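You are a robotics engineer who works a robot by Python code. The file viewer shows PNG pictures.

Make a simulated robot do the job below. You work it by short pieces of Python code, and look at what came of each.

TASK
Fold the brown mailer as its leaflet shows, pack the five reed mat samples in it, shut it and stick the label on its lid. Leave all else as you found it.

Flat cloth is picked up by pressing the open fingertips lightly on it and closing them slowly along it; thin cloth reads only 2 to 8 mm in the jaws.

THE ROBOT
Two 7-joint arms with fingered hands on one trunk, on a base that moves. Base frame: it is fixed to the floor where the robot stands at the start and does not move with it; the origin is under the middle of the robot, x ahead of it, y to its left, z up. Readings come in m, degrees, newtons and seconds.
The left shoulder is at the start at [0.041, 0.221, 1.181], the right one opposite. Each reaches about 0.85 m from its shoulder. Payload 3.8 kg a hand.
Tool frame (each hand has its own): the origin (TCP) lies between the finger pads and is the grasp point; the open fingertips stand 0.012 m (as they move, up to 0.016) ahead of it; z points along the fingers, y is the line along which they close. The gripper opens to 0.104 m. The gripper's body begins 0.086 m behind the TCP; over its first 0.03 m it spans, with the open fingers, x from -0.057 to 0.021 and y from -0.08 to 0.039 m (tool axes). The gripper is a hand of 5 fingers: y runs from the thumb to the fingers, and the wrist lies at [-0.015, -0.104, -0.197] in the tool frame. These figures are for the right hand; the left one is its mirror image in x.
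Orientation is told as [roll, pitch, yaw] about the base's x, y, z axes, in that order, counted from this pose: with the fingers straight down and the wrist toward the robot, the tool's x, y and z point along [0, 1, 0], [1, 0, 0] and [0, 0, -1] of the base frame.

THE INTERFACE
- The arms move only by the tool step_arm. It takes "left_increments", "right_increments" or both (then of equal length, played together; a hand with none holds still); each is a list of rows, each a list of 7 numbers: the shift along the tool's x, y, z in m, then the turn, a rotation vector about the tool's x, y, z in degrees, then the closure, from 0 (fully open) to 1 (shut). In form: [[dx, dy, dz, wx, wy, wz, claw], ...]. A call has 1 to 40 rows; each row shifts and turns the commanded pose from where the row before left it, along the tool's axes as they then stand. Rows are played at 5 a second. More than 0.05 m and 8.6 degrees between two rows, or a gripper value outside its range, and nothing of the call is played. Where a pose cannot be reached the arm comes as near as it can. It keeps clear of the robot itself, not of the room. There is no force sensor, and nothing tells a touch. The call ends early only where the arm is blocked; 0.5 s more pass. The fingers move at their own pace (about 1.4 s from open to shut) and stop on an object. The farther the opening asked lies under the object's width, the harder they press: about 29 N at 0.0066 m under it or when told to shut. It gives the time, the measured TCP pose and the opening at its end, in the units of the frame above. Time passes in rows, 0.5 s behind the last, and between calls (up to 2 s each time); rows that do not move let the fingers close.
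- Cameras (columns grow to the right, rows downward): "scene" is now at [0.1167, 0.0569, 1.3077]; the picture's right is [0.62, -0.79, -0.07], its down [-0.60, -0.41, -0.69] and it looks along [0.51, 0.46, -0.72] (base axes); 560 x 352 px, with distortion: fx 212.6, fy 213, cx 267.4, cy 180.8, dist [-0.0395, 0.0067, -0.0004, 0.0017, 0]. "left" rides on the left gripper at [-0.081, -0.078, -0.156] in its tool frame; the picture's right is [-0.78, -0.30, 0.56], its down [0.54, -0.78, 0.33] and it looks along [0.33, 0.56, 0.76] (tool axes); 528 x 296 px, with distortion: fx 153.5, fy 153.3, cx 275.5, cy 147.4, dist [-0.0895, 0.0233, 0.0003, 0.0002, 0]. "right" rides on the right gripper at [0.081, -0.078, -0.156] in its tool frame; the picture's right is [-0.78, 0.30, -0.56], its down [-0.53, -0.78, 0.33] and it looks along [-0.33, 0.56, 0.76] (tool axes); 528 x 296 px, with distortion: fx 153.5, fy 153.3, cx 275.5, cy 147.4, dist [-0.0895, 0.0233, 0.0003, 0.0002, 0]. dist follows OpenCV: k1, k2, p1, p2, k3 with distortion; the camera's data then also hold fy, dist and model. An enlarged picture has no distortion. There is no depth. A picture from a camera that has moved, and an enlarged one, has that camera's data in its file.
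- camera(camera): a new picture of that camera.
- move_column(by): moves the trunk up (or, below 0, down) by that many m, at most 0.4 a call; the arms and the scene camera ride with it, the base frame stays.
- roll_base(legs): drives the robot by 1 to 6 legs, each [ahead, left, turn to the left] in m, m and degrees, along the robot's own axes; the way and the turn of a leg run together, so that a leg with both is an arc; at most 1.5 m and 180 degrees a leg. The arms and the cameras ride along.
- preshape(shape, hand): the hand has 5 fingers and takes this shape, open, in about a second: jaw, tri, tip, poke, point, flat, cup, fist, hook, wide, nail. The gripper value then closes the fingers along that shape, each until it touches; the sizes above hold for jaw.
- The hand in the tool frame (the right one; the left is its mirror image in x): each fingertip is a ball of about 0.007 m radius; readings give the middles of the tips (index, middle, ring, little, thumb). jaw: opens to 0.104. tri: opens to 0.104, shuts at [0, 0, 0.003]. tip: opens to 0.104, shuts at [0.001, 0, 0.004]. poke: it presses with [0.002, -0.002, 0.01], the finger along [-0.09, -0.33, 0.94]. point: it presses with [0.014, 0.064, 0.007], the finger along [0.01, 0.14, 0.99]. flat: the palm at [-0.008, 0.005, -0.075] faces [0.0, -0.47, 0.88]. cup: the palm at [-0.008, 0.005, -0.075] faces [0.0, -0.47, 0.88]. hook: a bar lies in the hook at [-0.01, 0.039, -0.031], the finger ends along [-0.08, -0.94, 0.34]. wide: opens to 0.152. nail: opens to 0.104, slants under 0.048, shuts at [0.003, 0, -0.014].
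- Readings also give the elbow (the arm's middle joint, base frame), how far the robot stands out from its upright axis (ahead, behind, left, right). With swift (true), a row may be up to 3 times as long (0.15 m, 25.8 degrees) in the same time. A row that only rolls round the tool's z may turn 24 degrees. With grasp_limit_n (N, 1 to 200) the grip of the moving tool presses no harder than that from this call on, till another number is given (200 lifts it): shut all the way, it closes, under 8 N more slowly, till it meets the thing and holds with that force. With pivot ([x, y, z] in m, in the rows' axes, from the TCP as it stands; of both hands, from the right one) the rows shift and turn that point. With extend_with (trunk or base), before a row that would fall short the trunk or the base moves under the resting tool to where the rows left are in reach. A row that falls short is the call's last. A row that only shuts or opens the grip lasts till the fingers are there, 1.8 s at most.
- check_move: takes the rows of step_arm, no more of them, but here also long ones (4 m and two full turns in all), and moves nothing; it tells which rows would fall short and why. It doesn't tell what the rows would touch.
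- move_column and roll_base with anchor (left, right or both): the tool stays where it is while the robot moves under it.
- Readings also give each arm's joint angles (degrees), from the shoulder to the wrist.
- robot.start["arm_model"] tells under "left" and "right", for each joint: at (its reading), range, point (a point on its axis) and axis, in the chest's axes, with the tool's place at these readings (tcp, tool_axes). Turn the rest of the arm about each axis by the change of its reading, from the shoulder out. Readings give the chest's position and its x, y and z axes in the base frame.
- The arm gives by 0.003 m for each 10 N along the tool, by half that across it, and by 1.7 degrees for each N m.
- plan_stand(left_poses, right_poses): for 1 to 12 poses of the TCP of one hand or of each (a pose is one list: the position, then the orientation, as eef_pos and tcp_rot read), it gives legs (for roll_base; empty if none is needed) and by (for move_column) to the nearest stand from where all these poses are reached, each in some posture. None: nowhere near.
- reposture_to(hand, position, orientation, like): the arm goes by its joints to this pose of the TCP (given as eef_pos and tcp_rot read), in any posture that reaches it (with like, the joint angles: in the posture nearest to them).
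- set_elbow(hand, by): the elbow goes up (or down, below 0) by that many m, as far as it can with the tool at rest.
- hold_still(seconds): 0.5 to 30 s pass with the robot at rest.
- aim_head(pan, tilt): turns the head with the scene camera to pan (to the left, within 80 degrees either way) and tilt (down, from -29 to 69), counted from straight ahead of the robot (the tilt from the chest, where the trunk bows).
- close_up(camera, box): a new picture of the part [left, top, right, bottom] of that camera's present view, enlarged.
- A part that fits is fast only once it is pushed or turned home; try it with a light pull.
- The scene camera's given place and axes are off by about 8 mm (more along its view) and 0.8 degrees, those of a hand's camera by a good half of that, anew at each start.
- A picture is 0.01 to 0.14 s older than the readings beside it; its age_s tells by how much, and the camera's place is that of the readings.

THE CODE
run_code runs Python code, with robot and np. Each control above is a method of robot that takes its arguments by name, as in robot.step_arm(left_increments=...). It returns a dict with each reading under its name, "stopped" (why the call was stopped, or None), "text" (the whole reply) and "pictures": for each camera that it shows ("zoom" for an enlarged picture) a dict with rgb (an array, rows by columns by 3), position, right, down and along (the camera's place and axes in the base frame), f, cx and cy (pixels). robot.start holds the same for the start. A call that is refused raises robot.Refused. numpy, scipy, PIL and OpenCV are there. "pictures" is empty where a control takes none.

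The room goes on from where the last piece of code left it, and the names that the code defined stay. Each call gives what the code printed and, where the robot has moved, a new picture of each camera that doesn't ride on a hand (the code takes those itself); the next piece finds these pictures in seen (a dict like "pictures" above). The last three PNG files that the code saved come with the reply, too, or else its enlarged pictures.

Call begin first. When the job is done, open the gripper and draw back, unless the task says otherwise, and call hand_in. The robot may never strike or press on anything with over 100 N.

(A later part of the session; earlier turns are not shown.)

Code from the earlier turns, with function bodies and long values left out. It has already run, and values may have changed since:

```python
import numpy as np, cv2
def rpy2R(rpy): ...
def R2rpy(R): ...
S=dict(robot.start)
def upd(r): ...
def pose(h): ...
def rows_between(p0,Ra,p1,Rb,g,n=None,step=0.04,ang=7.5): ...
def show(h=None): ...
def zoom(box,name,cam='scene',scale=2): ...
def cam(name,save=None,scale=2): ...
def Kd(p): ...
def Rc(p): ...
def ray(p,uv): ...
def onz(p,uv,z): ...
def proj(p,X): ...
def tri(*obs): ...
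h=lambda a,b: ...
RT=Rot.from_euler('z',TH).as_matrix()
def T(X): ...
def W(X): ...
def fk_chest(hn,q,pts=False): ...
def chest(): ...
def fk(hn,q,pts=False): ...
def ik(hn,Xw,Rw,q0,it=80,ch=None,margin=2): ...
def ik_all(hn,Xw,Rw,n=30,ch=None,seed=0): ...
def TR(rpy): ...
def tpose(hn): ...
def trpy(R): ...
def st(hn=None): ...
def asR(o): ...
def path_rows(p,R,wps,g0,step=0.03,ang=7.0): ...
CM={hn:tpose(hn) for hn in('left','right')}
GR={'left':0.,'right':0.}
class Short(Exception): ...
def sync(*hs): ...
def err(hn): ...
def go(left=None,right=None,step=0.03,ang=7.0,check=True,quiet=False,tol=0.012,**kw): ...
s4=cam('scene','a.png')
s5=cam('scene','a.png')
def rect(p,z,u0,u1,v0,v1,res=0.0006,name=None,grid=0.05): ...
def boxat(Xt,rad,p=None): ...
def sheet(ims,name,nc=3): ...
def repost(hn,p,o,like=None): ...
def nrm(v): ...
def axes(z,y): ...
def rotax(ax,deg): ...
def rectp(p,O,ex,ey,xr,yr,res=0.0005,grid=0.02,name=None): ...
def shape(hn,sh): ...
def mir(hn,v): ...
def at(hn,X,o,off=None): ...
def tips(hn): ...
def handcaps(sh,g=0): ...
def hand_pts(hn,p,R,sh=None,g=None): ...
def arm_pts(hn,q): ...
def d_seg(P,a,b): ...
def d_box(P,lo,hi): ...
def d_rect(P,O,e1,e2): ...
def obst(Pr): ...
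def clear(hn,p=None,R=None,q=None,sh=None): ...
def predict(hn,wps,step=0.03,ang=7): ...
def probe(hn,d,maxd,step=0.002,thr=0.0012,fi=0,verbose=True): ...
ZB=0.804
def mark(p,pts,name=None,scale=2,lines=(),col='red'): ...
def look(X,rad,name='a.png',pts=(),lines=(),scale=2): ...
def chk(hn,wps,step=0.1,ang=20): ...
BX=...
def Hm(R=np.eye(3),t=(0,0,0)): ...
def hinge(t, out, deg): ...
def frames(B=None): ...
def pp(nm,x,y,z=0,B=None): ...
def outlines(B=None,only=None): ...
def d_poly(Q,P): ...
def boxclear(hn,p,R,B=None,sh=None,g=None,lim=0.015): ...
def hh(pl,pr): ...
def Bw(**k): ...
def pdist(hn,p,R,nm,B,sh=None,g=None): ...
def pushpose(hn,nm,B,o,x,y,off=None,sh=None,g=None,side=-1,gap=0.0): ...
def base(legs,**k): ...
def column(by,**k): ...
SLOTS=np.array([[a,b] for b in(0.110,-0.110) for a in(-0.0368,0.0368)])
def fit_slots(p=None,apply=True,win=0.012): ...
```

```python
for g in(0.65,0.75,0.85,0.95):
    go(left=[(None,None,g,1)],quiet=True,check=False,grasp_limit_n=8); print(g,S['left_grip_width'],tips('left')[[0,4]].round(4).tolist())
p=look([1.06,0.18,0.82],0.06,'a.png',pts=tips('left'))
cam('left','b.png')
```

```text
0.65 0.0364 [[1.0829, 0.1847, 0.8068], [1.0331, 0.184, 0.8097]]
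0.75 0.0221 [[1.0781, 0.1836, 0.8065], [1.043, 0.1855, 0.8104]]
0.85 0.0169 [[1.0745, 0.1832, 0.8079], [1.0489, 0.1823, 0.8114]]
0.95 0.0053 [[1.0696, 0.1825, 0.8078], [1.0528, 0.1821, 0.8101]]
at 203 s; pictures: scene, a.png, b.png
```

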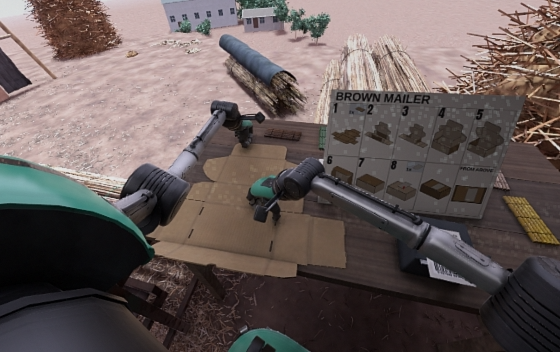

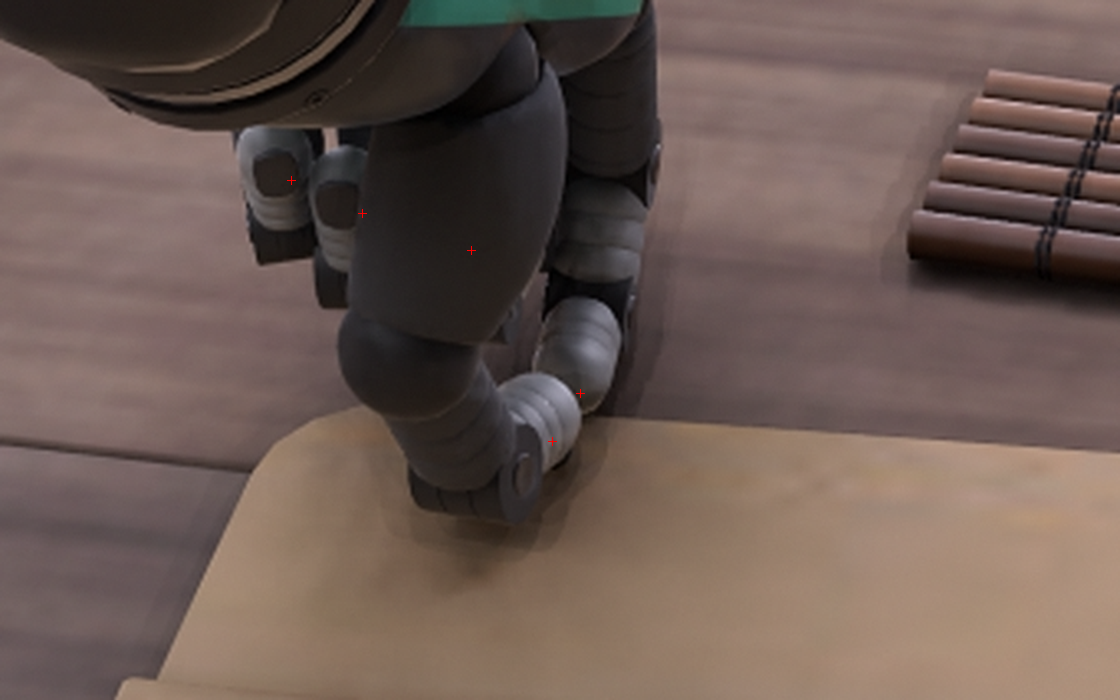

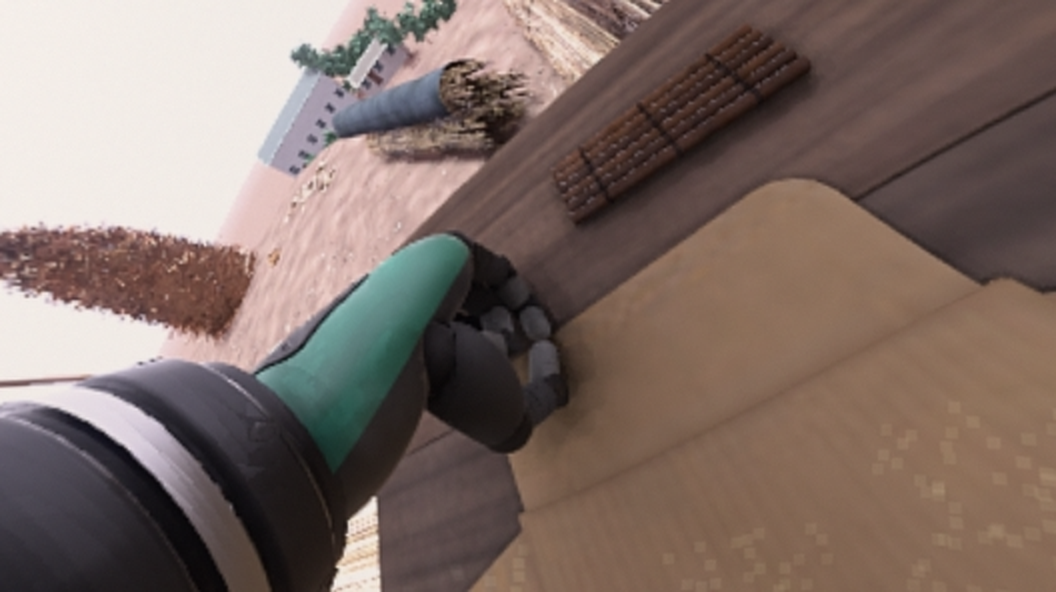

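```python
go(left=[(None,None,0.55,1)],quiet=True,check=False,grasp_limit_n=200)
go(left=[([1.055,0.185,0.88],[0,0,0]),([0.98,0.26,1.0],[0,0,20])],right=[([0.76,0.04,0.86],None),([0.72,-0.08,0.98],None)])
shape('left','hook')
upd(robot.aim_head(pan=45,tilt=45))
fit_slots(win=0.025)
s6=cam('scene','a.png'); l6=cam('left','b.png')
mark(s5,[],'c.png')
```

```text
left T [0.9801 0.2599 1.0007] [ 0.   0.  19.7] w 0.0483 q [36, 46, 8, 92, 24, -94, 26] el [0.6  0.28 1.02] t 206.9
   err mm [ 0.1 -0.1  0.7] deg [ 0.   0.  -0.3]
right T [ 0.7197 -0.0787  0.9793] [-0.  -0.1 60. ] w 0.0516 q [81, 20, -77, 106, 75, -65, 6] el [ 0.52 -0.46  1.12] t 206.9
   err mm [-0.3  1.3 -0.7] deg [ 0.1 -0.1  0. ]
slots 4 u,v,yaw [0.7049 0.116 ] 2.95 res mm 0.7
at 210 s; pictures: scene, a.png, b.png, c.png
```

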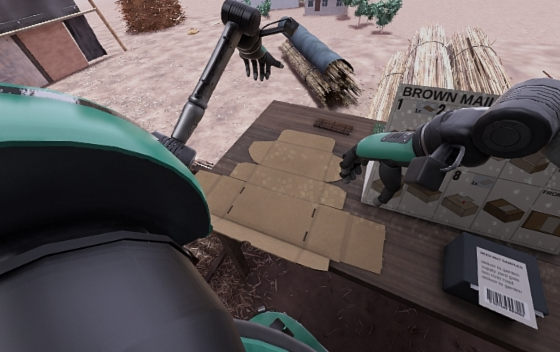

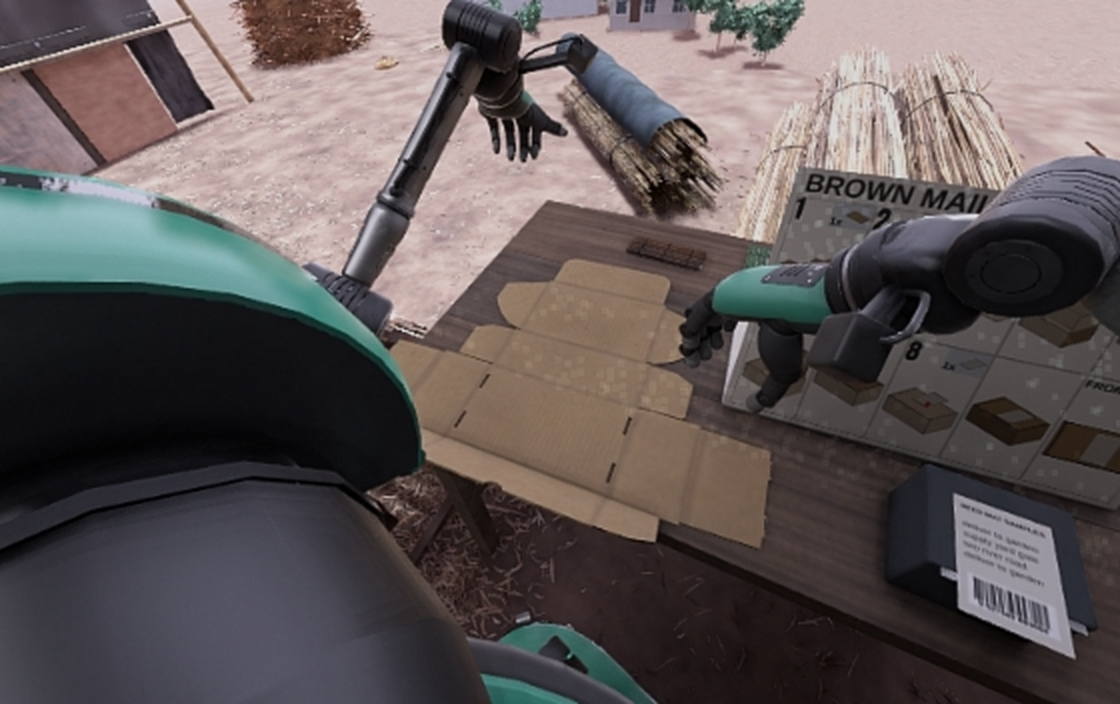

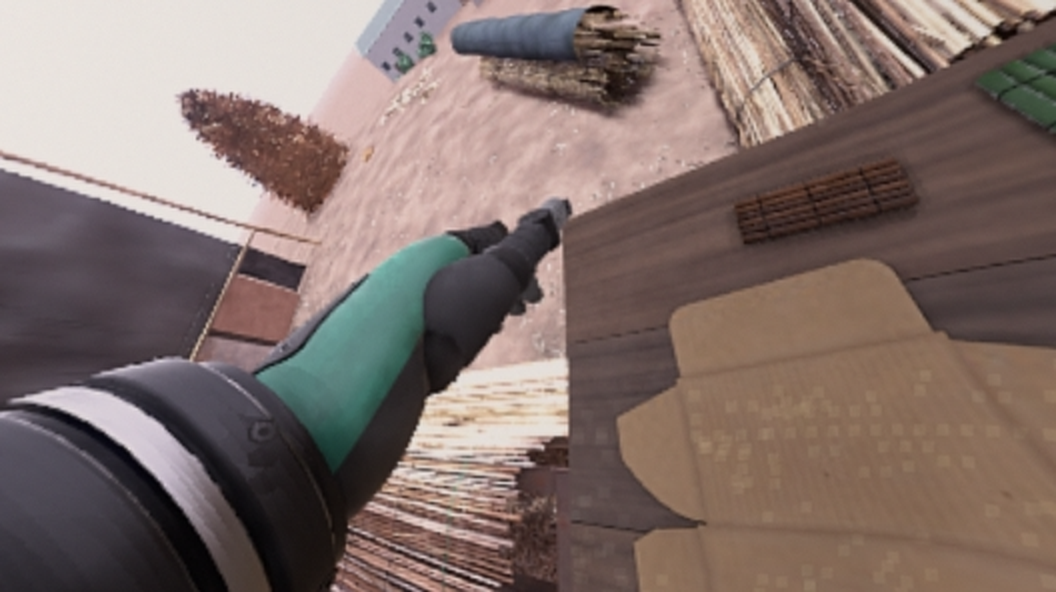

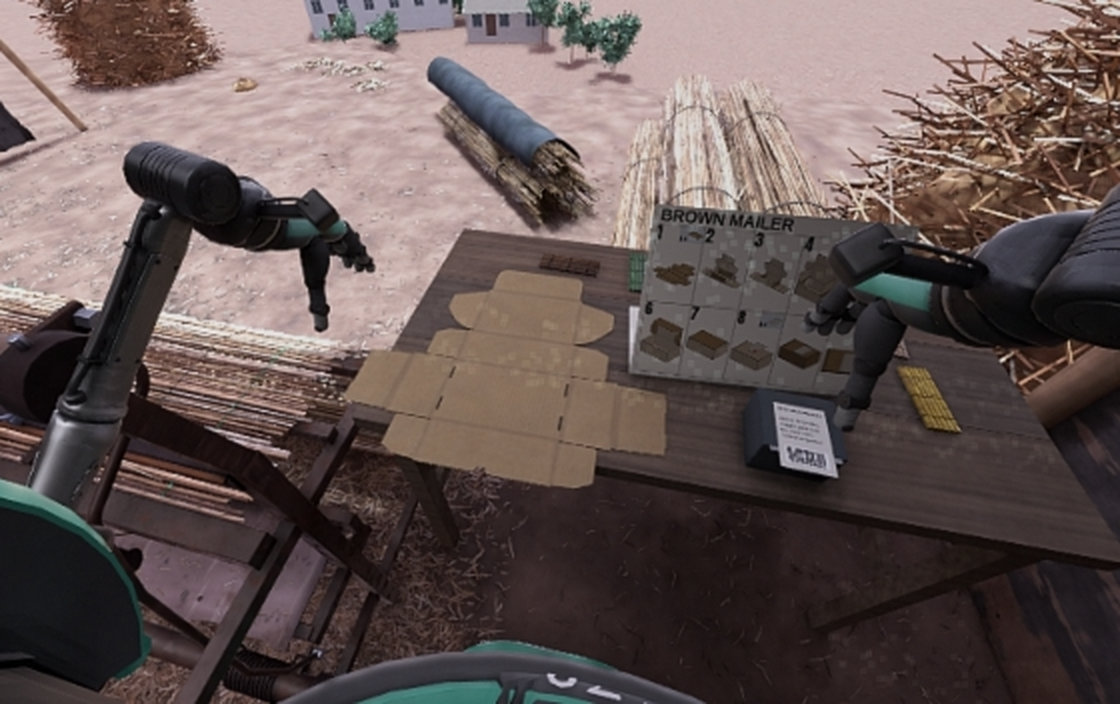

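```python
for nm,a,b in [('junction',(298,522),(353,468)),('block',(330,432),(381,392)),('barend',(270,537),(338,475)),('postkink',(255,463),(322,395))]:
    X,e=tri((s5,h(*a)),(s4,h(*b)));print(nm,T(X),np.round(e,4))
for B in [Bw(u=0.735,v=0.205,yaw=3),Bw(u=0.745,v=0.215,yaw=18)]:
    print('tuck L',pp('Tk',0.078,0.101,0,B),'SR',pp('SR3',0.085,0.064,0,B),'SL',pp('SL3',0.085,0.064,0,B),'FL',pp('FL',0.065,0.066,0,B),'Tk R',pp('Tk',0.078,-0.1,0,B))
```

```text
junction [0.4862 0.4854 0.6193] [0.0022 0.0022]
block [0.6502 0.4764 0.6874] [0.0014 0.0014]
barend [0.4333 0.4695 0.6915] [0.0011 0.0011]
postkink [0.5021 0.4702 0.8441] [0.0097 0.0097]
tuck L [1.0962 0.3251 0.804 ] SR [ 0.8142 -0.0837  0.804 ] SL [0.6558 0.4937 0.804 ] FL [0.6081 0.377  0.849 ] Tk R [1.1067 0.1243 0.804 ]
tuck L [1.0628 0.4245 0.804 ] SR [ 0.8963 -0.0434  0.804 ] SL [0.5937 0.4734 0.804 ] FL [0.5779 0.3483 0.849 ] Tk R [1.1249 0.2333 0.804 ]
at 210 s; pictures: none, as the robot has not moved
```

```python
def hold_at(B,a,b,yaw,z=0.811):
    X=pp('base',a,b,0,B); X[2]=z; return (X,[0,0,yaw+B['yaw']])
B0=Bw();B1=Bw(u=0.72,v=0.20,yaw=3);B2=Bw(u=0.735,v=0.21,yaw=18)
wr=[hold_at(B0,0.0,-0.07,60,0.90),hold_at(B0,0.0,-0.07,60,0.822),hold_at(B0,0.0,-0.07,60,0.8125),hold_at(B1,0.0,-0.07,60,0.8125),hold_at(B2,0.0,-0.07,60,0.8125)]
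print(chk('right',wr));predict('right',wr)
go(right=wr[:2]); go(right=wr[2:3],step=0.004); go(right=wr[3:4],step=0.01)
BX.update(u=0.72,v=0.20,yaw=3); 
p=look([0.8,0.2,0.82],0.22,'a.png',lines=outlines())
```

```text
right hand would fall short: row 6 (row 6: joint 2 at its end (1 is at the shoulder); short by 0.018 m and 7.0 degrees; the last pose is in reach with the trunk moved by -0.15 m; with extend_with the robot looks for a place from which the rows are in reach)
right q [ 73. -21. -97.  51.  85. -43. -23.] emax 0.0455 elbow [ 0.55 -0.25  1.08] {'roller': 0.353, 'post': 0.331, 'frame': 0.274, 'leaflet': 0.105, 'disp': 0.105, 'table': -0.002}
right T [0.7097 0.0476 0.8214] [ 0.  -0.1 63. ] w 0.0516 q [70, -1, -92, 86, 58, -50, 9] el [ 0.54 -0.35  1.05] t 211.7
   err mm [ 1.2  1.5 -0.6] deg [ 0.1 -0.   0.1]
right T [0.7095 0.0461 0.8152] [-0.1 -0.2 63. ] w 0.0516 q [69, -1, -93, 85, 58, -49, 9] el [ 0.54 -0.35  1.05] t 212.7
   err mm [1.  0.  2.7] deg [ 0.1 -0.2  0.1]
right T [0.7261 0.1296 0.8153] [-0.1 -0.1 63.1] w 0.0508 q [68, -19, -93, 65, 60, -48, 6] el [ 0.54 -0.26  1.05] t 215.0
   err mm [ 2.4 -0.5  2.8] deg [ 0.  -0.1  0.1]
at 215 s; pictures: scene, a.png
```

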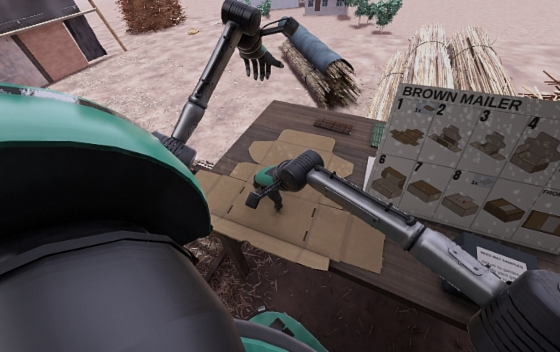

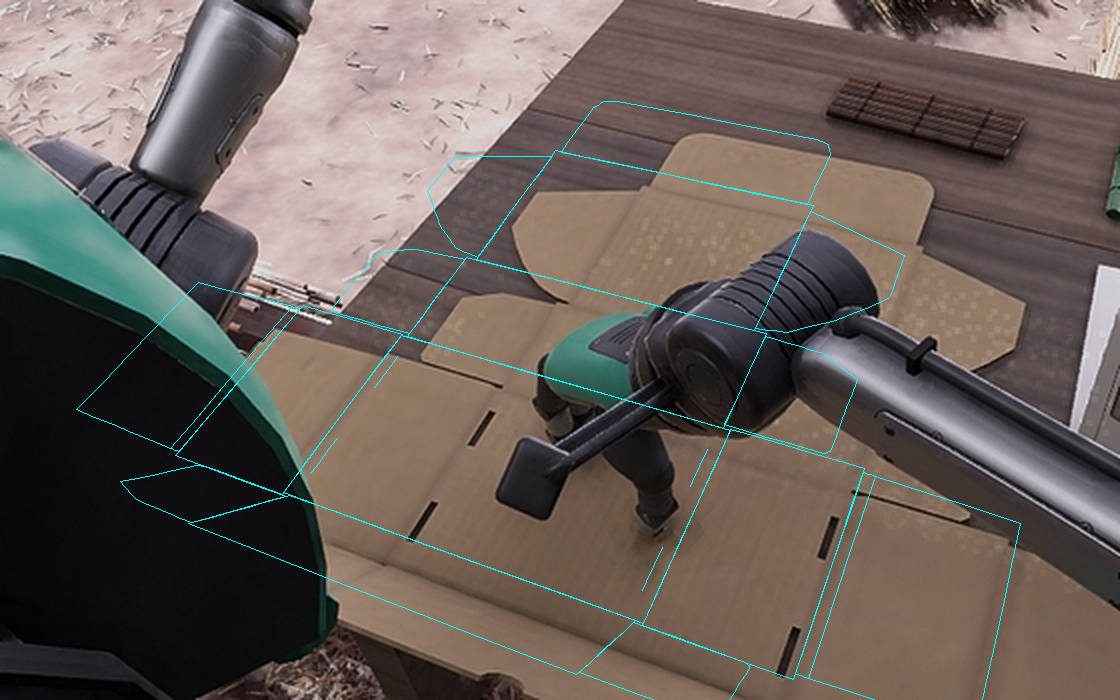

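```python
ZT=0.800
go(right=[([0.72,0.12,0.88],None),([0.72,-0.15,0.93],[0,0,90])])
BX.update(u=0.705,v=0.116,yaw=3); fit_slots(win=0.02)
X=pp('base',0.045,-0.2925); print(X)
FO=np.array([-0.002,0.033,0.004])
wr=[at('right',X+[0,-0.02,0.06],[0,0,92],FO),at('right',[X[0],X[1]-0.02,0.8085],[0,0,92],FO),at('right',[X[0]+0.012,X[1]+0.085,0.8085],[0,0,92],FO)]
print(chk('right',wr));predict('right',wr)
go(right=wr[:1]); go(right=wr[1:2],step=0.01); print(tips('right')[:2])
go(right=wr[2:],step=0.008)
BX.update(u=0.715,v=0.205,yaw=2); fit_slots(win=0.025)
p=look([0.8,0.15,0.82],0.24,'a.png',lines=outlines())
```

```text
right T [ 0.7221 -0.1498  0.9299] [-0.1 -0.3 89.8] w 0.0518 q [76, 26, -75, 96, 98, -70, -45] el [ 0.5  -0.48  1.09] t 218.2
   err mm [ 2.1  0.2 -0.1] deg [ 0.3 -0.1 -0.2]
slots 4 u,v,yaw [0.7049 0.1161] 2.95 res mm 0.6
[ 0.7649 -0.1737  0.804 ]
every row is in reach
right q [ 69.  10. -80.  68.  96. -65. -63.] emax 0.0000 elbow [ 0.52 -0.41  1.05] {'roller': 0.612, 'post': 0.574, 'frame': 0.531, 'leaflet': 0.007, 'disp': 0.02, 'table': 0.0}
right T [ 0.7656 -0.2257  0.8673] [ 0.  -0.1 91.8] w 0.0518 q [72, 26, -75, 79, 102, -72, -66] el [ 0.49 -0.48  1.08] t 219.4
   err mm [ 1.5  1.  -0.7] deg [ 0.1  0.  -0.2]
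right T [ 0.7659 -0.227   0.8116] [ 0.   0.  91.8] w 0.0518 q [68, 24, -76, 74, 100, -69, -70] el [ 0.49 -0.47  1.06] t 221.1
   err mm [ 1.8 -0.3 -0.9] deg [ 0.   0.  -0.2]
[[ 0.7588 -0.1937  0.8075]
 [ 0.7762 -0.1936  0.8072]]
right T [ 0.7774 -0.1208  0.8125] [ 0.   0.  91.8] w 0.0521 q [69, 10, -79, 68, 96, -65, -62] el [ 0.52 -0.4   1.05] t 224.3
   err mm [1.3 0.9 0. ] deg [ 0.   0.  -0.2]
slots 3 u,v,yaw [0.7112 0.2055] 3.11 res mm 0.8
at 224 s; pictures: scene, a.png
```

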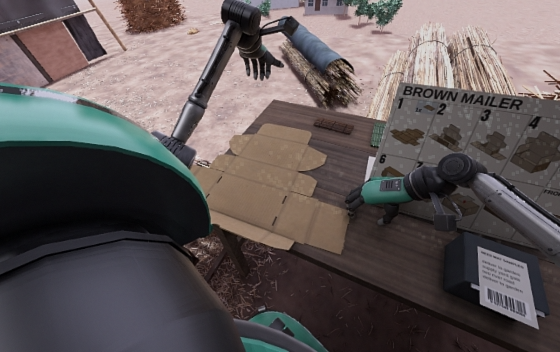

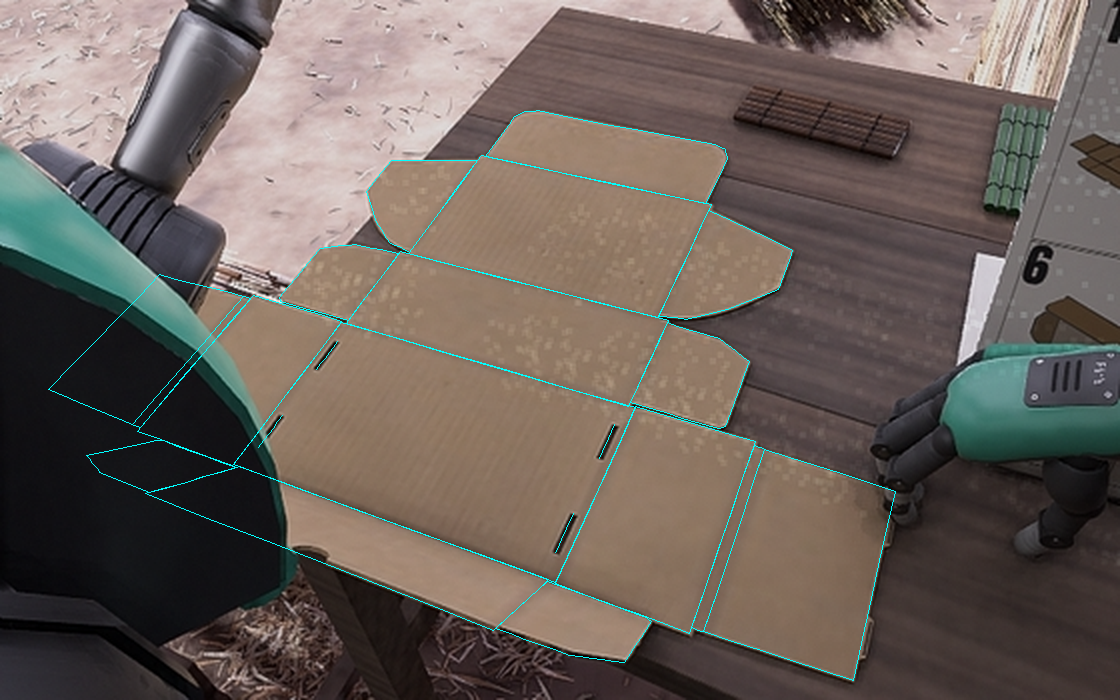

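```python
go(right=[at('right',[0.765,-0.10,0.86],[0,0,92],FO),at('right',[0.74,-0.03,0.93],[0,0,70],FO)])
shape('left','poke')
X=pp('Tk',0.035,-0.101);print(X)
wl=[at('left',[X[0],X[1]-0.02,0.87],[0,0,0]),at('left',[X[0],X[1]-0.02,0.8075],[0,0,0]),at('left',[X[0]+0.008,X[1]+0.095,0.8075],[0,0,0])]
print(chk('left',wl));predict('left',wl)
go(left=wl[:1]);go(left=wl[1:2],step=0.01);print(tips('left')[0]);go(left=wl[2:],step=0.008)
go(left=[at('left',[X[0],X[1]+0.08,0.83],[0,0,0]),at('left',[1.03,0.30,0.95],[0,0,0])])
BX.update(u=0.71,v=0.217,yaw=18); fit_slots(win=0.025)
p=look([0.85,0.2,0.82],0.24,'a.png',lines=outlines())
print(pp('Tk',0.078,0.101))
```

```text
right T [ 0.7274 -0.0608  0.9319] [-0.3 -0.1 70.1] w 0.0524 q [80, 16, -82, 99, 80, -59, -9] el [ 0.53 -0.44  1.1 ] t 226.1
   err mm [ 0.5 -0.5 -2.1] deg [-0.  -0.3  0.1]
[1.0402 0.1223 0.804 ]
every row is in reach
left q [ 37.  38.  -4.  62.  31. -59.   5.] emax 0.0000 elbow [0.61 0.24 1.  ] {'roller': 0.134, 'post': 0.111, 'frame': 0.217, 'leaflet': 0.085, 'disp': 0.336, 'table': 0.0}
left T [1.0367 0.1046 0.8739] [ 0.3 -0.1 -0.1] w 0.0 q [41, 31, -9, 76, 21, -73, 18] el [0.62 0.21 0.99] t 229.6
   err mm [0.5 0.8 0.4] deg [ 0.3 -0.1 -0.1]
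left T [1.0351 0.1039 0.8113] [ 0.3 -0.2  0. ] w 0.0 q [38, 29, -10, 70, 19, -64, 18] el [0.61 0.2  0.98] t 231.4
   err mm [-1.1  0.1  0.3] deg [ 0.3 -0.2  0. ]
[1.0347 0.1013 0.8083]
left T [1.0438 0.2204 0.8128] [ 0.3 -0.2  0. ] w 0.0 q [37, 38, -3, 62, 31, -60, 4] el [0.61 0.24 1.  ] t 234.8
   err mm [-0.4  1.6  1.8] deg [ 0.3 -0.2  0. ]
left T [1.0267 0.3011 0.9543] [ 0.3 -0.2  0. ] w 0.0 q [40, 51, 3, 70, 41, -76, -1] el [0.61 0.3  1.05] t 236.9
   err mm [ 0.7 -0.4  0.8] deg [ 0.3 -0.2  0. ]
slots found 0
[1.0278 0.4265 0.804 ]
at 237 s; pictures: scene, a.png
```

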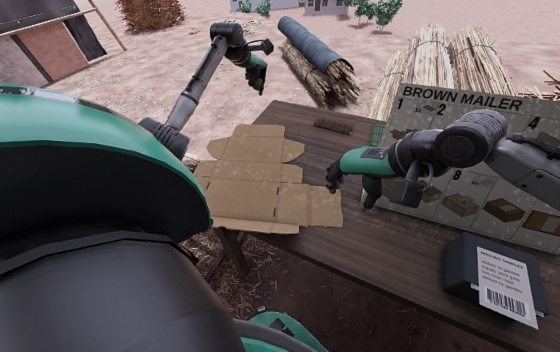

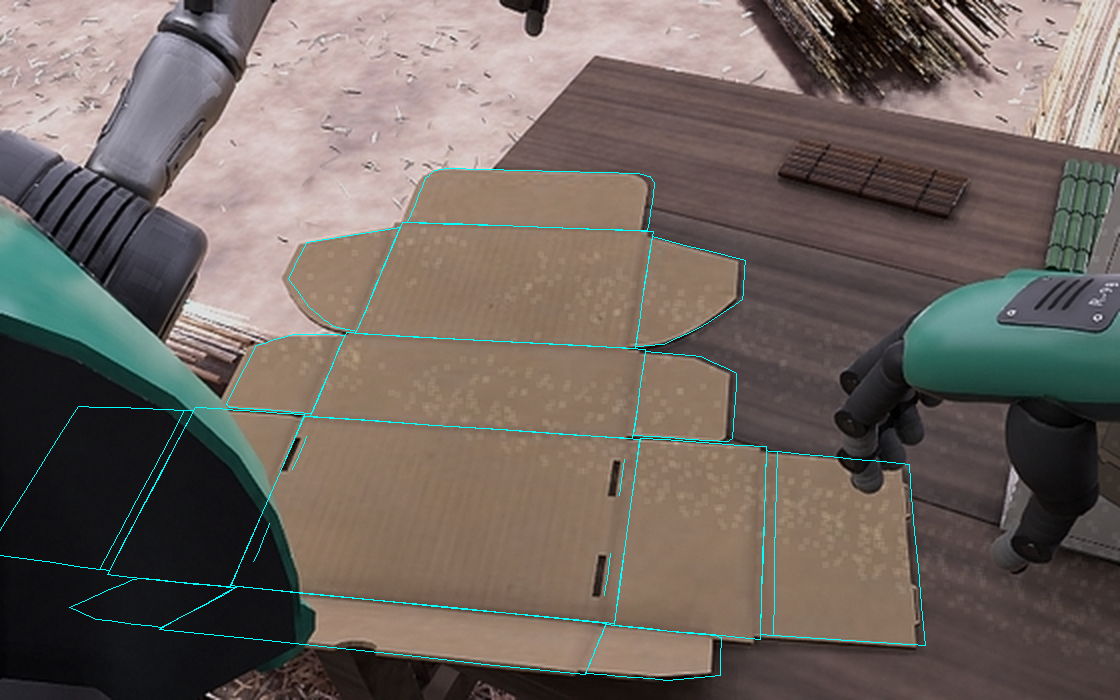

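```python
def fit_slots(p=None,apply=True,win=0.012):
    p=p or zoom(boxat([BX['u'],BX['v'],ZB],0.11),None); res=0.0004; A=[];Bq=[]; F=frames(Bw(pitch=0,roll=0))['base']; ea,eb=F[:3,0],F[:3,1]
    for a,b in SLOTS:
        X=(F@[a,b,-0.0005,1])[:3]
        g=np.array(rectp(p,X,eb,ea,(-win,win),(-0.0145-win,0.0145+win),res,grid=0).convert('L')).astype(float)
        m=(g<0.55*np.median(g)).astype(np.uint8); n,lab,stt,cen=cv2.connectedComponentsWithStats(m)
        for i in range(1,n):
            w_,h_=stt[i,2]*res,stt[i,3]*res
            if 0.025<h_<0.033 and w_<0.012:
                A.append([a,b]);Bq.append((X+eb*(cen[i,0]*res-win)+ea*(cen[i,1]*res-0.0145-win))[:2]);break
    A=np.array(A);Bq=np.array(Bq)
    if len(A)<2: print('slots found',len(A)); return
    a0=A-A.mean(0);b0=Bq-Bq.mean(0); yaw=np.arctan2((a0[:,0]*b0[:,1]-a0[:,1]*b0[:,0]).sum(),(a0*b0).sum())
    R=np.array([[np.cos(yaw),-np.sin(yaw)],[np.sin(yaw),np.cos(yaw)]]); c=Bq.mean(0)-R@A.mean(0)
    print('slots',len(A),'u,v,yaw',c.round(4),round(np.degrees(yaw),2),'res mm',(np.abs(A@R.T+c-Bq).max()*1000).round(1))
    if apply: BX.update(u=c[0],v=c[1],yaw=np.degrees(yaw))
BX.update(u=0.708,v=0.222); fit_slots()
_hc=handcaps
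def handcaps(sh,g=0):
    if sh!='hook': return _hc(sh,g)
    C=_hc('flat')[:6]
    for x,t in((0.008,(0.034,-0.016)),(-0.0105,(0.0387,-0.008)),(-0.028,(0.0335,-0.015)),(-0.047,(0.024,-0.028))):
        pts=[(0.033,-0.085),(t[0]+0.032,t[1]-0.029),(t[0]+0.019,t[1]-0.007),t]
        for a,b in zip(pts[:-1],pts[1:]): C.append(([x,*a],[x,*b],0.0075))
    C.append(([0.015,-0.027,-0.1],[0.049,0.05,-0.043],0.010)); return C
shape('left','hook'); HI=np.array([0.008,0.034,-0.016])
yb=BX['yaw']
X=pp('Tk',0.078+0.014,0.055); print(X,pp('Tk',0.060,0.055))
oL=[0,0,yb]
wl=[at('left',[X[0],X[1],0.87],oL,HI),at('left',[X[0],X[1],0.789],oL,HI)]
X2=pp('Tk',0.062,0.061); wl.append(at('left',[X2[0],X2[1],0.789],oL,HI))
print(chk('left',wl));predict('left',wl)
for w in wl: print(boxclear('left',*w),clear('left',*w)[2]['table'])
wr=[hold_at(BX,0.018,-0.238,62,0.88),hold_at(BX,0.018,-0.238,62,0.822),hold_at(BX,0.018,-0.238,62,0.810)]
GR['right']=0.35
print(chk('right',wr));predict('right',wr)
```

```text
slots 3 u,v,yaw [0.7071 0.2215] 18.09 res mm 0.8
[1.0522 0.3921 0.804 ] [1.0218 0.3822 0.804 ]
every row is in reach
left q [ 22.  46.   9.  59.  33. -53.  11.] emax 0.0000 elbow [0.56 0.29 1.  ] {'roller': 0.102, 'post': 0.079, 'frame': 0.065, 'leaflet': 0.294, 'disp': 0.483, 'table': 0.006}
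{} 0.065
{'Tk': (8, (47, 24, -28))} 0.006
{'Tk': (-1, (-8, 57, -30))} 0.006
every row is in reach
right q [ 70.  -8. -84.  55.  89. -54. -44.] emax 0.0002 elbow [ 0.55 -0.32  1.06] {'roller': 0.507, 'post': 0.476, 'frame': 0.404, 'leaflet': 0.049, 'disp': 0.106, 'table': -0.002}
at 238 s; pictures: scene, 414_zoom.png
```

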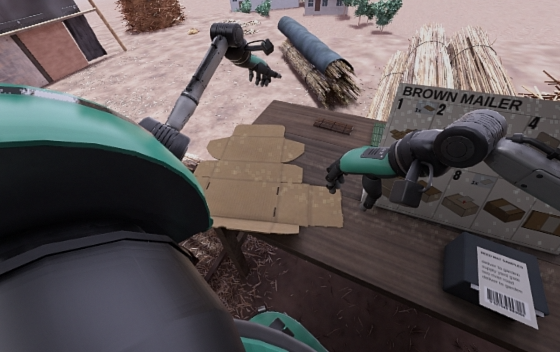

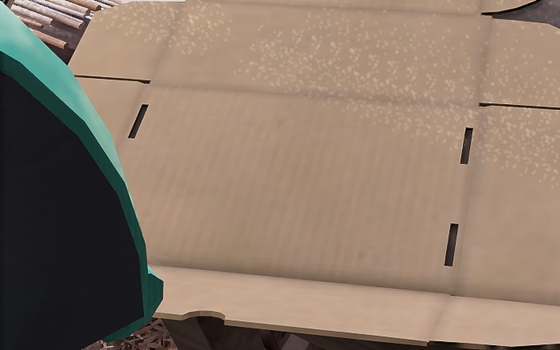

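```python
go(right=wr[:2],left=wl[:1]); go(right=wr[2:],step=0.004); print(tips('right'))
go(left=[(wl[1][0]+[0,0,0.03],wl[1][1])],step=0.015)
look([1.04,0.39,0.82],0.07,'a.png',pts=tips('left'),lines=outlines(Bw(),['Tk'])+[[[0.9,0.372,0.8],[1.2,0.372,0.8]]])
go(left=wl[1:2],step=0.008); print(tips('left'),S['left_fingertips'])
go(left=wl[2:],step=0.006); print(tips('left'))
look([1.04,0.39,0.82],0.07,'b.png',pts=tips('left'),lines=outlines(Bw(),['Tk']))
cam('left','c.png')
```

```text
left T [1.0182 0.3896 0.8543] [ 0.2 -0.1 18.1] w 0.0402 q [34, 49, 7, 58, 33, -62, 9] el [0.59 0.3  1.03] t 240.6
   err mm [0.8 0.5 0.3] deg [ 0.2 -0.   0. ]
right T [0.7999 0.0018 0.8232] [-0.2 -0.3 80.1] w 0.0669 q [73, -8, -86, 56, 92, -53, -44] el [ 0.55 -0.32  1.07] t 240.6
   err mm [1.8 0.9 1.2] deg [ 0.3 -0.2  0. ]
right T [0.8    0.002  0.8144] [-0.3 -0.3 80.2] w 0.0668 q [72, -8, -86, 54, 92, -53, -45] el [ 0.55 -0.32  1.07] t 241.7
   err mm [1.9 1.1 4.4] deg [ 0.2 -0.3  0.1]
[[ 0.8013  0.0424  0.8102]
 [ 0.8178  0.0393  0.8106]
 [ 0.8336  0.038   0.8145]
 [ 0.8494  0.036   0.8263]
 [ 0.793  -0.0394  0.8118]]
left T [1.0178 0.39   0.8053] [ 0.2 -0.2 18.1] w 0.0402 q [34, 46, 5, 50, 32, -54, 7] el [0.6  0.28 1.02] t 243.8
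   err mm [0.5 0.8 2.3] deg [ 0.3 -0.1  0. ]
left T [1.0184 0.39   0.7759] [ 0.2 -0.1 18.1] w 0.0402 q [36, 44, 4, 44, 32, -50, 5] el [0.61 0.27 1.02] t 245.0
   err mm [1.  0.8 2.9] deg [ 0.2 -0.   0. ]
[[1.0526 0.3922 0.7912]
 [1.0505 0.4105 0.787 ]
 [1.0388 0.4275 0.7906]
 [1.0243 0.4414 0.8066]
 [1.0795 0.3573 0.8185]] [[-0.0085, 0.0332, -0.0153], [0.0095, 0.0369, -0.011], [0.0293, 0.0311, -0.0145], [0.0471, 0.0216, -0.0305], [-0.0499, 0.048, -0.0427]]
left T [0.9875 0.3866 0.7746] [ 0.2 -0.1 18.1] w 0.0402 q [23, 46, 9, 59, 33, -53, 10] el [0.56 0.29 1.  ] t 246.7
   err mm [0.5 1.  1.6] deg [ 0.2 -0.   0. ]
[[1.0222 0.3897 0.7914]
 [1.0196 0.407  0.7857]
 [1.008  0.424  0.7893]
 [0.9934 0.4379 0.8053]
 [1.0486 0.3539 0.8172]]
at 247 s; pictures: scene, a.png, b.png, c.png
```

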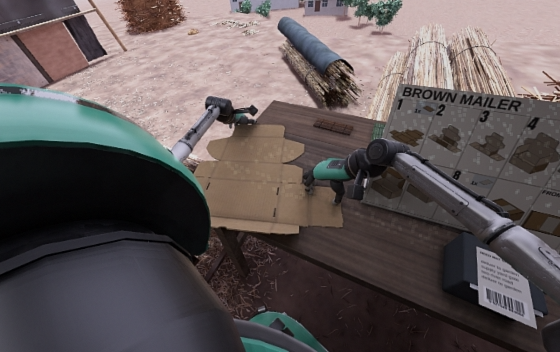

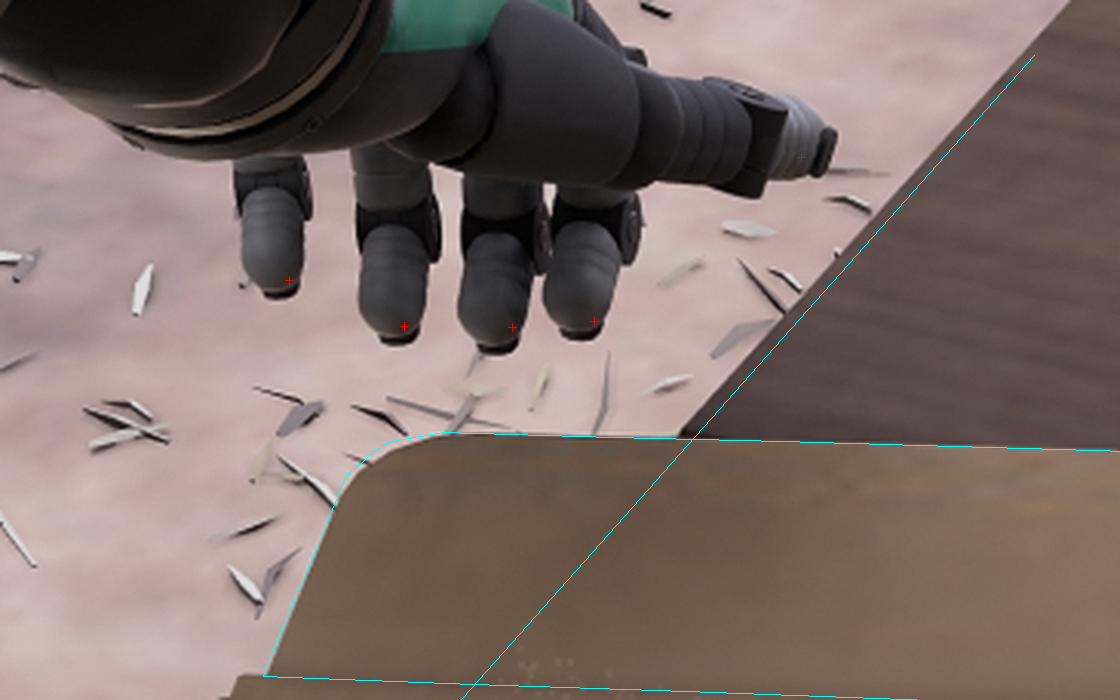

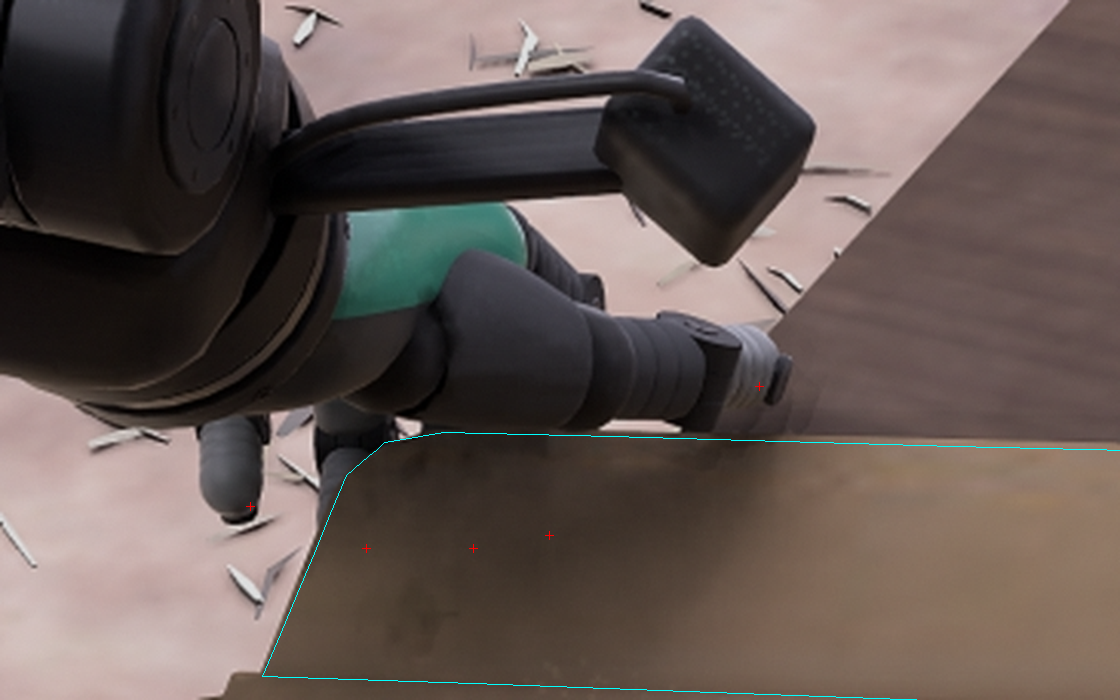

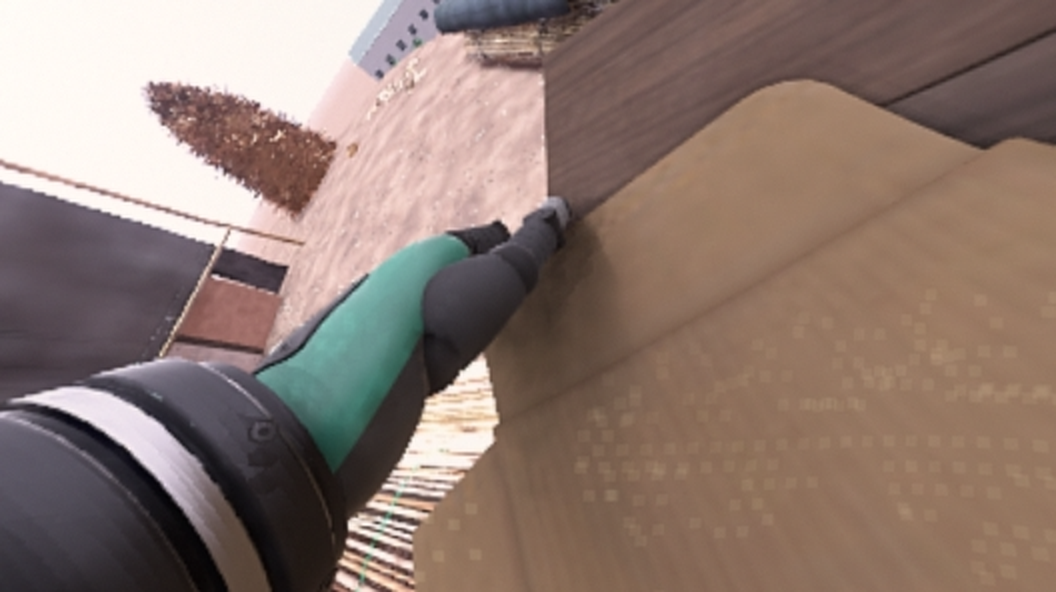

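```python
def chainB(be,fmax=16): 
    f=min(be/25,1); return Bw(B=be,L=fmax*f,Tk=0.36*fmax*f)
def hookpose(be,s=0.017,pit=0,b=0.061,fmax=16):
    B=chainB(be,fmax); return at('left',pp('Tk',0.078-s,b,-0.010,B),[0,pit,BX['yaw']],HI)
wl=[hookpose(be) for be in(0,3,7,12,18,24,30,35)]
print(chk('left',wl));predict('left',wl)
go(left=wl,step=0.012)
look([0.85,0.22,0.88],0.22,'a.png',pts=tips('left'),lines=outlines(chainB(35)))
cam('right','b.png'); cam('left','c.png')
```

```text
every row is in reach
left q [  5.  55.  34.  99.  40. -87.  20.] emax 0.0000 elbow [0.51 0.35 1.03] {'roller': 0.03, 'post': 0.027, 'frame': 0.07, 'leaflet': 0.336, 'disp': 0.489, 'table': 0.009}
left T [0.9048 0.3591 0.9881] [ 0.2 -0.1 18.1] w 0.0402 q [5, 55, 34, 100, 40, -88, 20] el [0.52 0.35 1.02] t 252.0
   err mm [-0.9  0.1  1.2] deg [ 0.2 -0.   0. ]
at 252 s; pictures: scene, a.png, b.png, c.png
```

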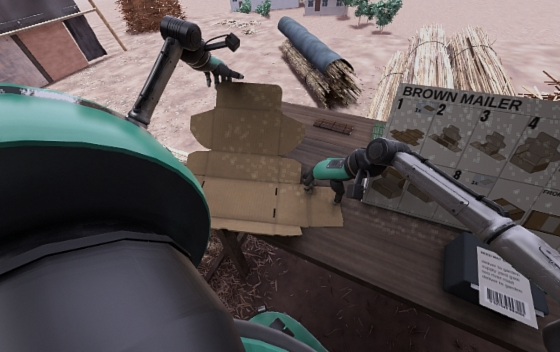

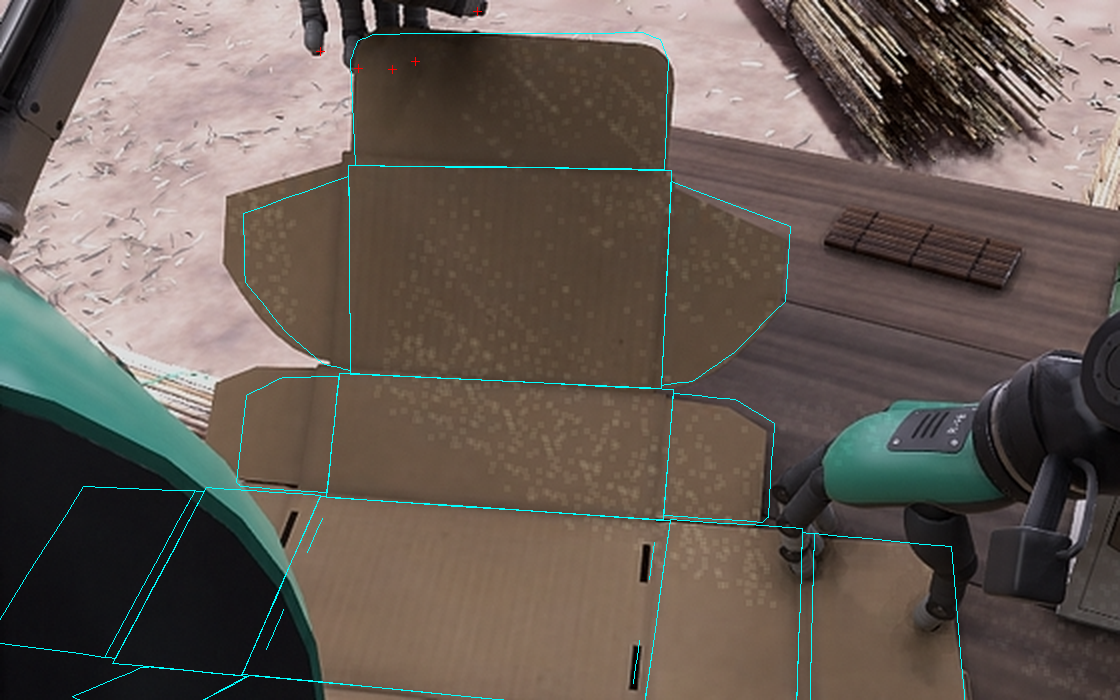

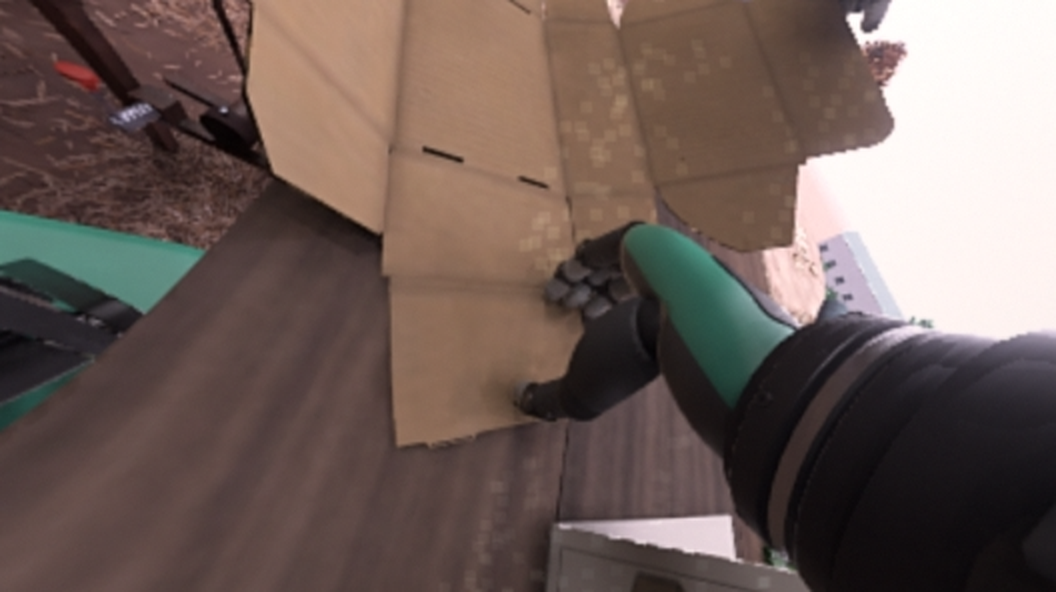

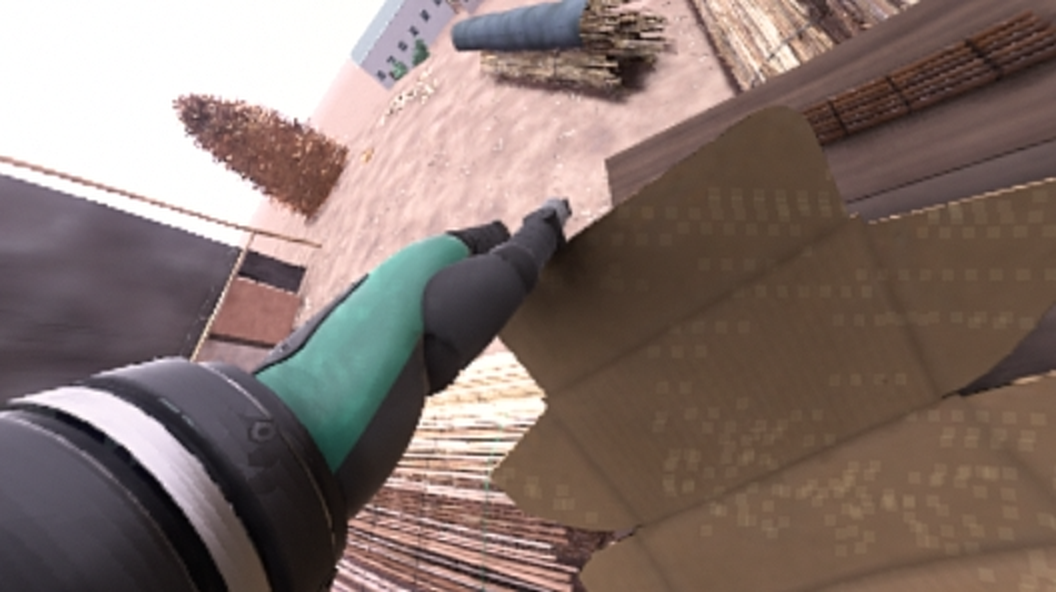

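```python
def chest_for(u,v,hd,z):
    x=np.interp(z,[1.0,1.184,1.245,1.308,1.39],[0.07,0.0,-0.017,-0.0256,-0.03]); pt=np.interp(z,[1.0,1.184,1.245,1.308,1.39],[14,6.1,3.6,1.0,0])
    Rz=rotax([0,0,1],hd); return W(np.array([u,v,z])+Rz@[x,0,0]), RT@Rz@rotax([0,1,0],pt)
def arm_pts_ch(hn,q,ch):
    c,C=ch; X,Q,P,A=fk_chest(hn,q,True); P=T(P@C.T+c); A=T(A@C.T); out=[]
    for a,b,r in [(P[1],P[3],0.06),(P[3]-A[3]*0.02,P[3]+A[3]*0.02,0.06),(P[3],P[4],0.045),(P[4],P[5],0.04),(P[5]-A[5]*0.04,P[5]+A[5]*0.04,0.04)]:
        for t in np.linspace(0,1,8): out.append([*(a+(b-a)*t),r])
    return np.array(out)
def sim(hn,poses,stance,q=None):
    ch=chest_for(*stance); q=np.array(S[hn+'_joint angles'],float) if q is None else q; out=[]
    for w in poses:
        q,e=ik(hn,W(w[0]),RT@asR(w[1]),q,ch=ch); o=obst(arm_pts_ch(hn,q,ch)); k=min(o,key=o.get)
        out.append((q,e,k,o[k]))
    return out
def simp(hn,poses,stance,labels=None):
    for i,(q,e,k,d) in enumerate(sim(hn,poses,stance)): print('  ',hn[0],labels[i] if labels else i,q.round(0).astype(int).tolist(),'e%.3f'%e,k,'%.3f'%d)
bes=[35,50,65,80,95,110,125,140]; pits=[0,0,-5,-10,-15,-20,-20,-20]
PL=[hookpose(b,pit=p_) for b,p_ in zip(bes,pits)]
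for stance in [(0.28,-0.12,-3,1.28),(0.27,-0.12,15,1.28),(0.24,-0.14,25,1.30)]:
    print(stance); simp('left',PL,stance,bes); simp('right',[CM['right']],stance)
```

```text
(0.28, -0.12, -3, 1.28)
   l 35 [42, 44, -14, 65, 35, -67, 13] e0.000 roller 0.077
   l 50 [30, 52, -7, 86, 39, -76, 22] e0.000 roller 0.045
   l 65 [6, 59, 10, 109, 41, -75, 32] e0.000 roller 0.023
   l 80 [-18, 52, 30, 128, 37, -76, 34] e0.000 roller 0.060
   l 95 [-32, 37, 39, 142, 31, -71, 29] e0.007 roller 0.115
   l 110 [-47, 22, 42, 142, 35, -48, 16] e0.052 roller 0.089
   l 125 [-64, 8, 34, 142, 32, -22, 8] e0.055 roller 0.115
   l 140 [-64, -16, 28, 142, 50, -20, -33] e0.024 roller 0.191
   r 0 [62, -19, -78, 11, 101, -48, -72] e0.000 leaflet 0.063
(0.27, -0.12, 15, 1.28)
   l 35 [76, 13, -35, 16, 37, -50, 0] e0.005 roller 0.153
   l 50 [60, 29, -34, 61, 36, -70, 15] e0.000 roller 0.085
   l 65 [47, 41, -29, 90, 36, -74, 25] e0.000 roller 0.053
   l 80 [32, 52, -23, 112, 36, -73, 36] e0.000 roller 0.058
   l 95 [8, 66, -12, 130, 30, -65, 49] e0.000 roller 0.079
   l 110 [-30, 69, 11, 142, 13, -55, 63] e0.001 roller 0.131
   l 125 [-45, 56, 13, 142, 0, -45, 59] e0.022 roller 0.158
   l 140 [-55, 43, 8, 142, -17, -37, 58] e0.006 roller 0.187
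   r 0 [61, 20, -85, 58, 92, -38, -40] e0.000 leaflet 0.047
(0.24, -0.14, 25, 1.3)
   l 35 [72, 5, -50, 22, 40, -46, 6] e0.084 roller 0.162
   l 50 [78, 8, -59, 22, 55, -51, 5] e0.022 roller 0.149
   l 65 [70, 29, -61, 63, 49, -58, 24] e0.000 roller 0.094
   l 80 [62, 45, -60, 92, 42, -59, 38] e0.000 roller 0.074
   l 95 [52, 59, -59, 112, 33, -56, 51] e0.000 roller 0.098
   l 110 [40, 70, -59, 126, 15, -50, 67] e0.000 roller 0.136
   l 125 [29, 76, -61, 132, -1, -48, 80] e0.000 roller 0.169
   l 140 [19, 77, -65, 130, -19, -47, 92] e0.000 roller 0.197
   r 0 [58, 26, -83, 53, 97, -35, -44] e0.000 leaflet 0.049
at 252 s; pictures: none, as the robot has not moved
```

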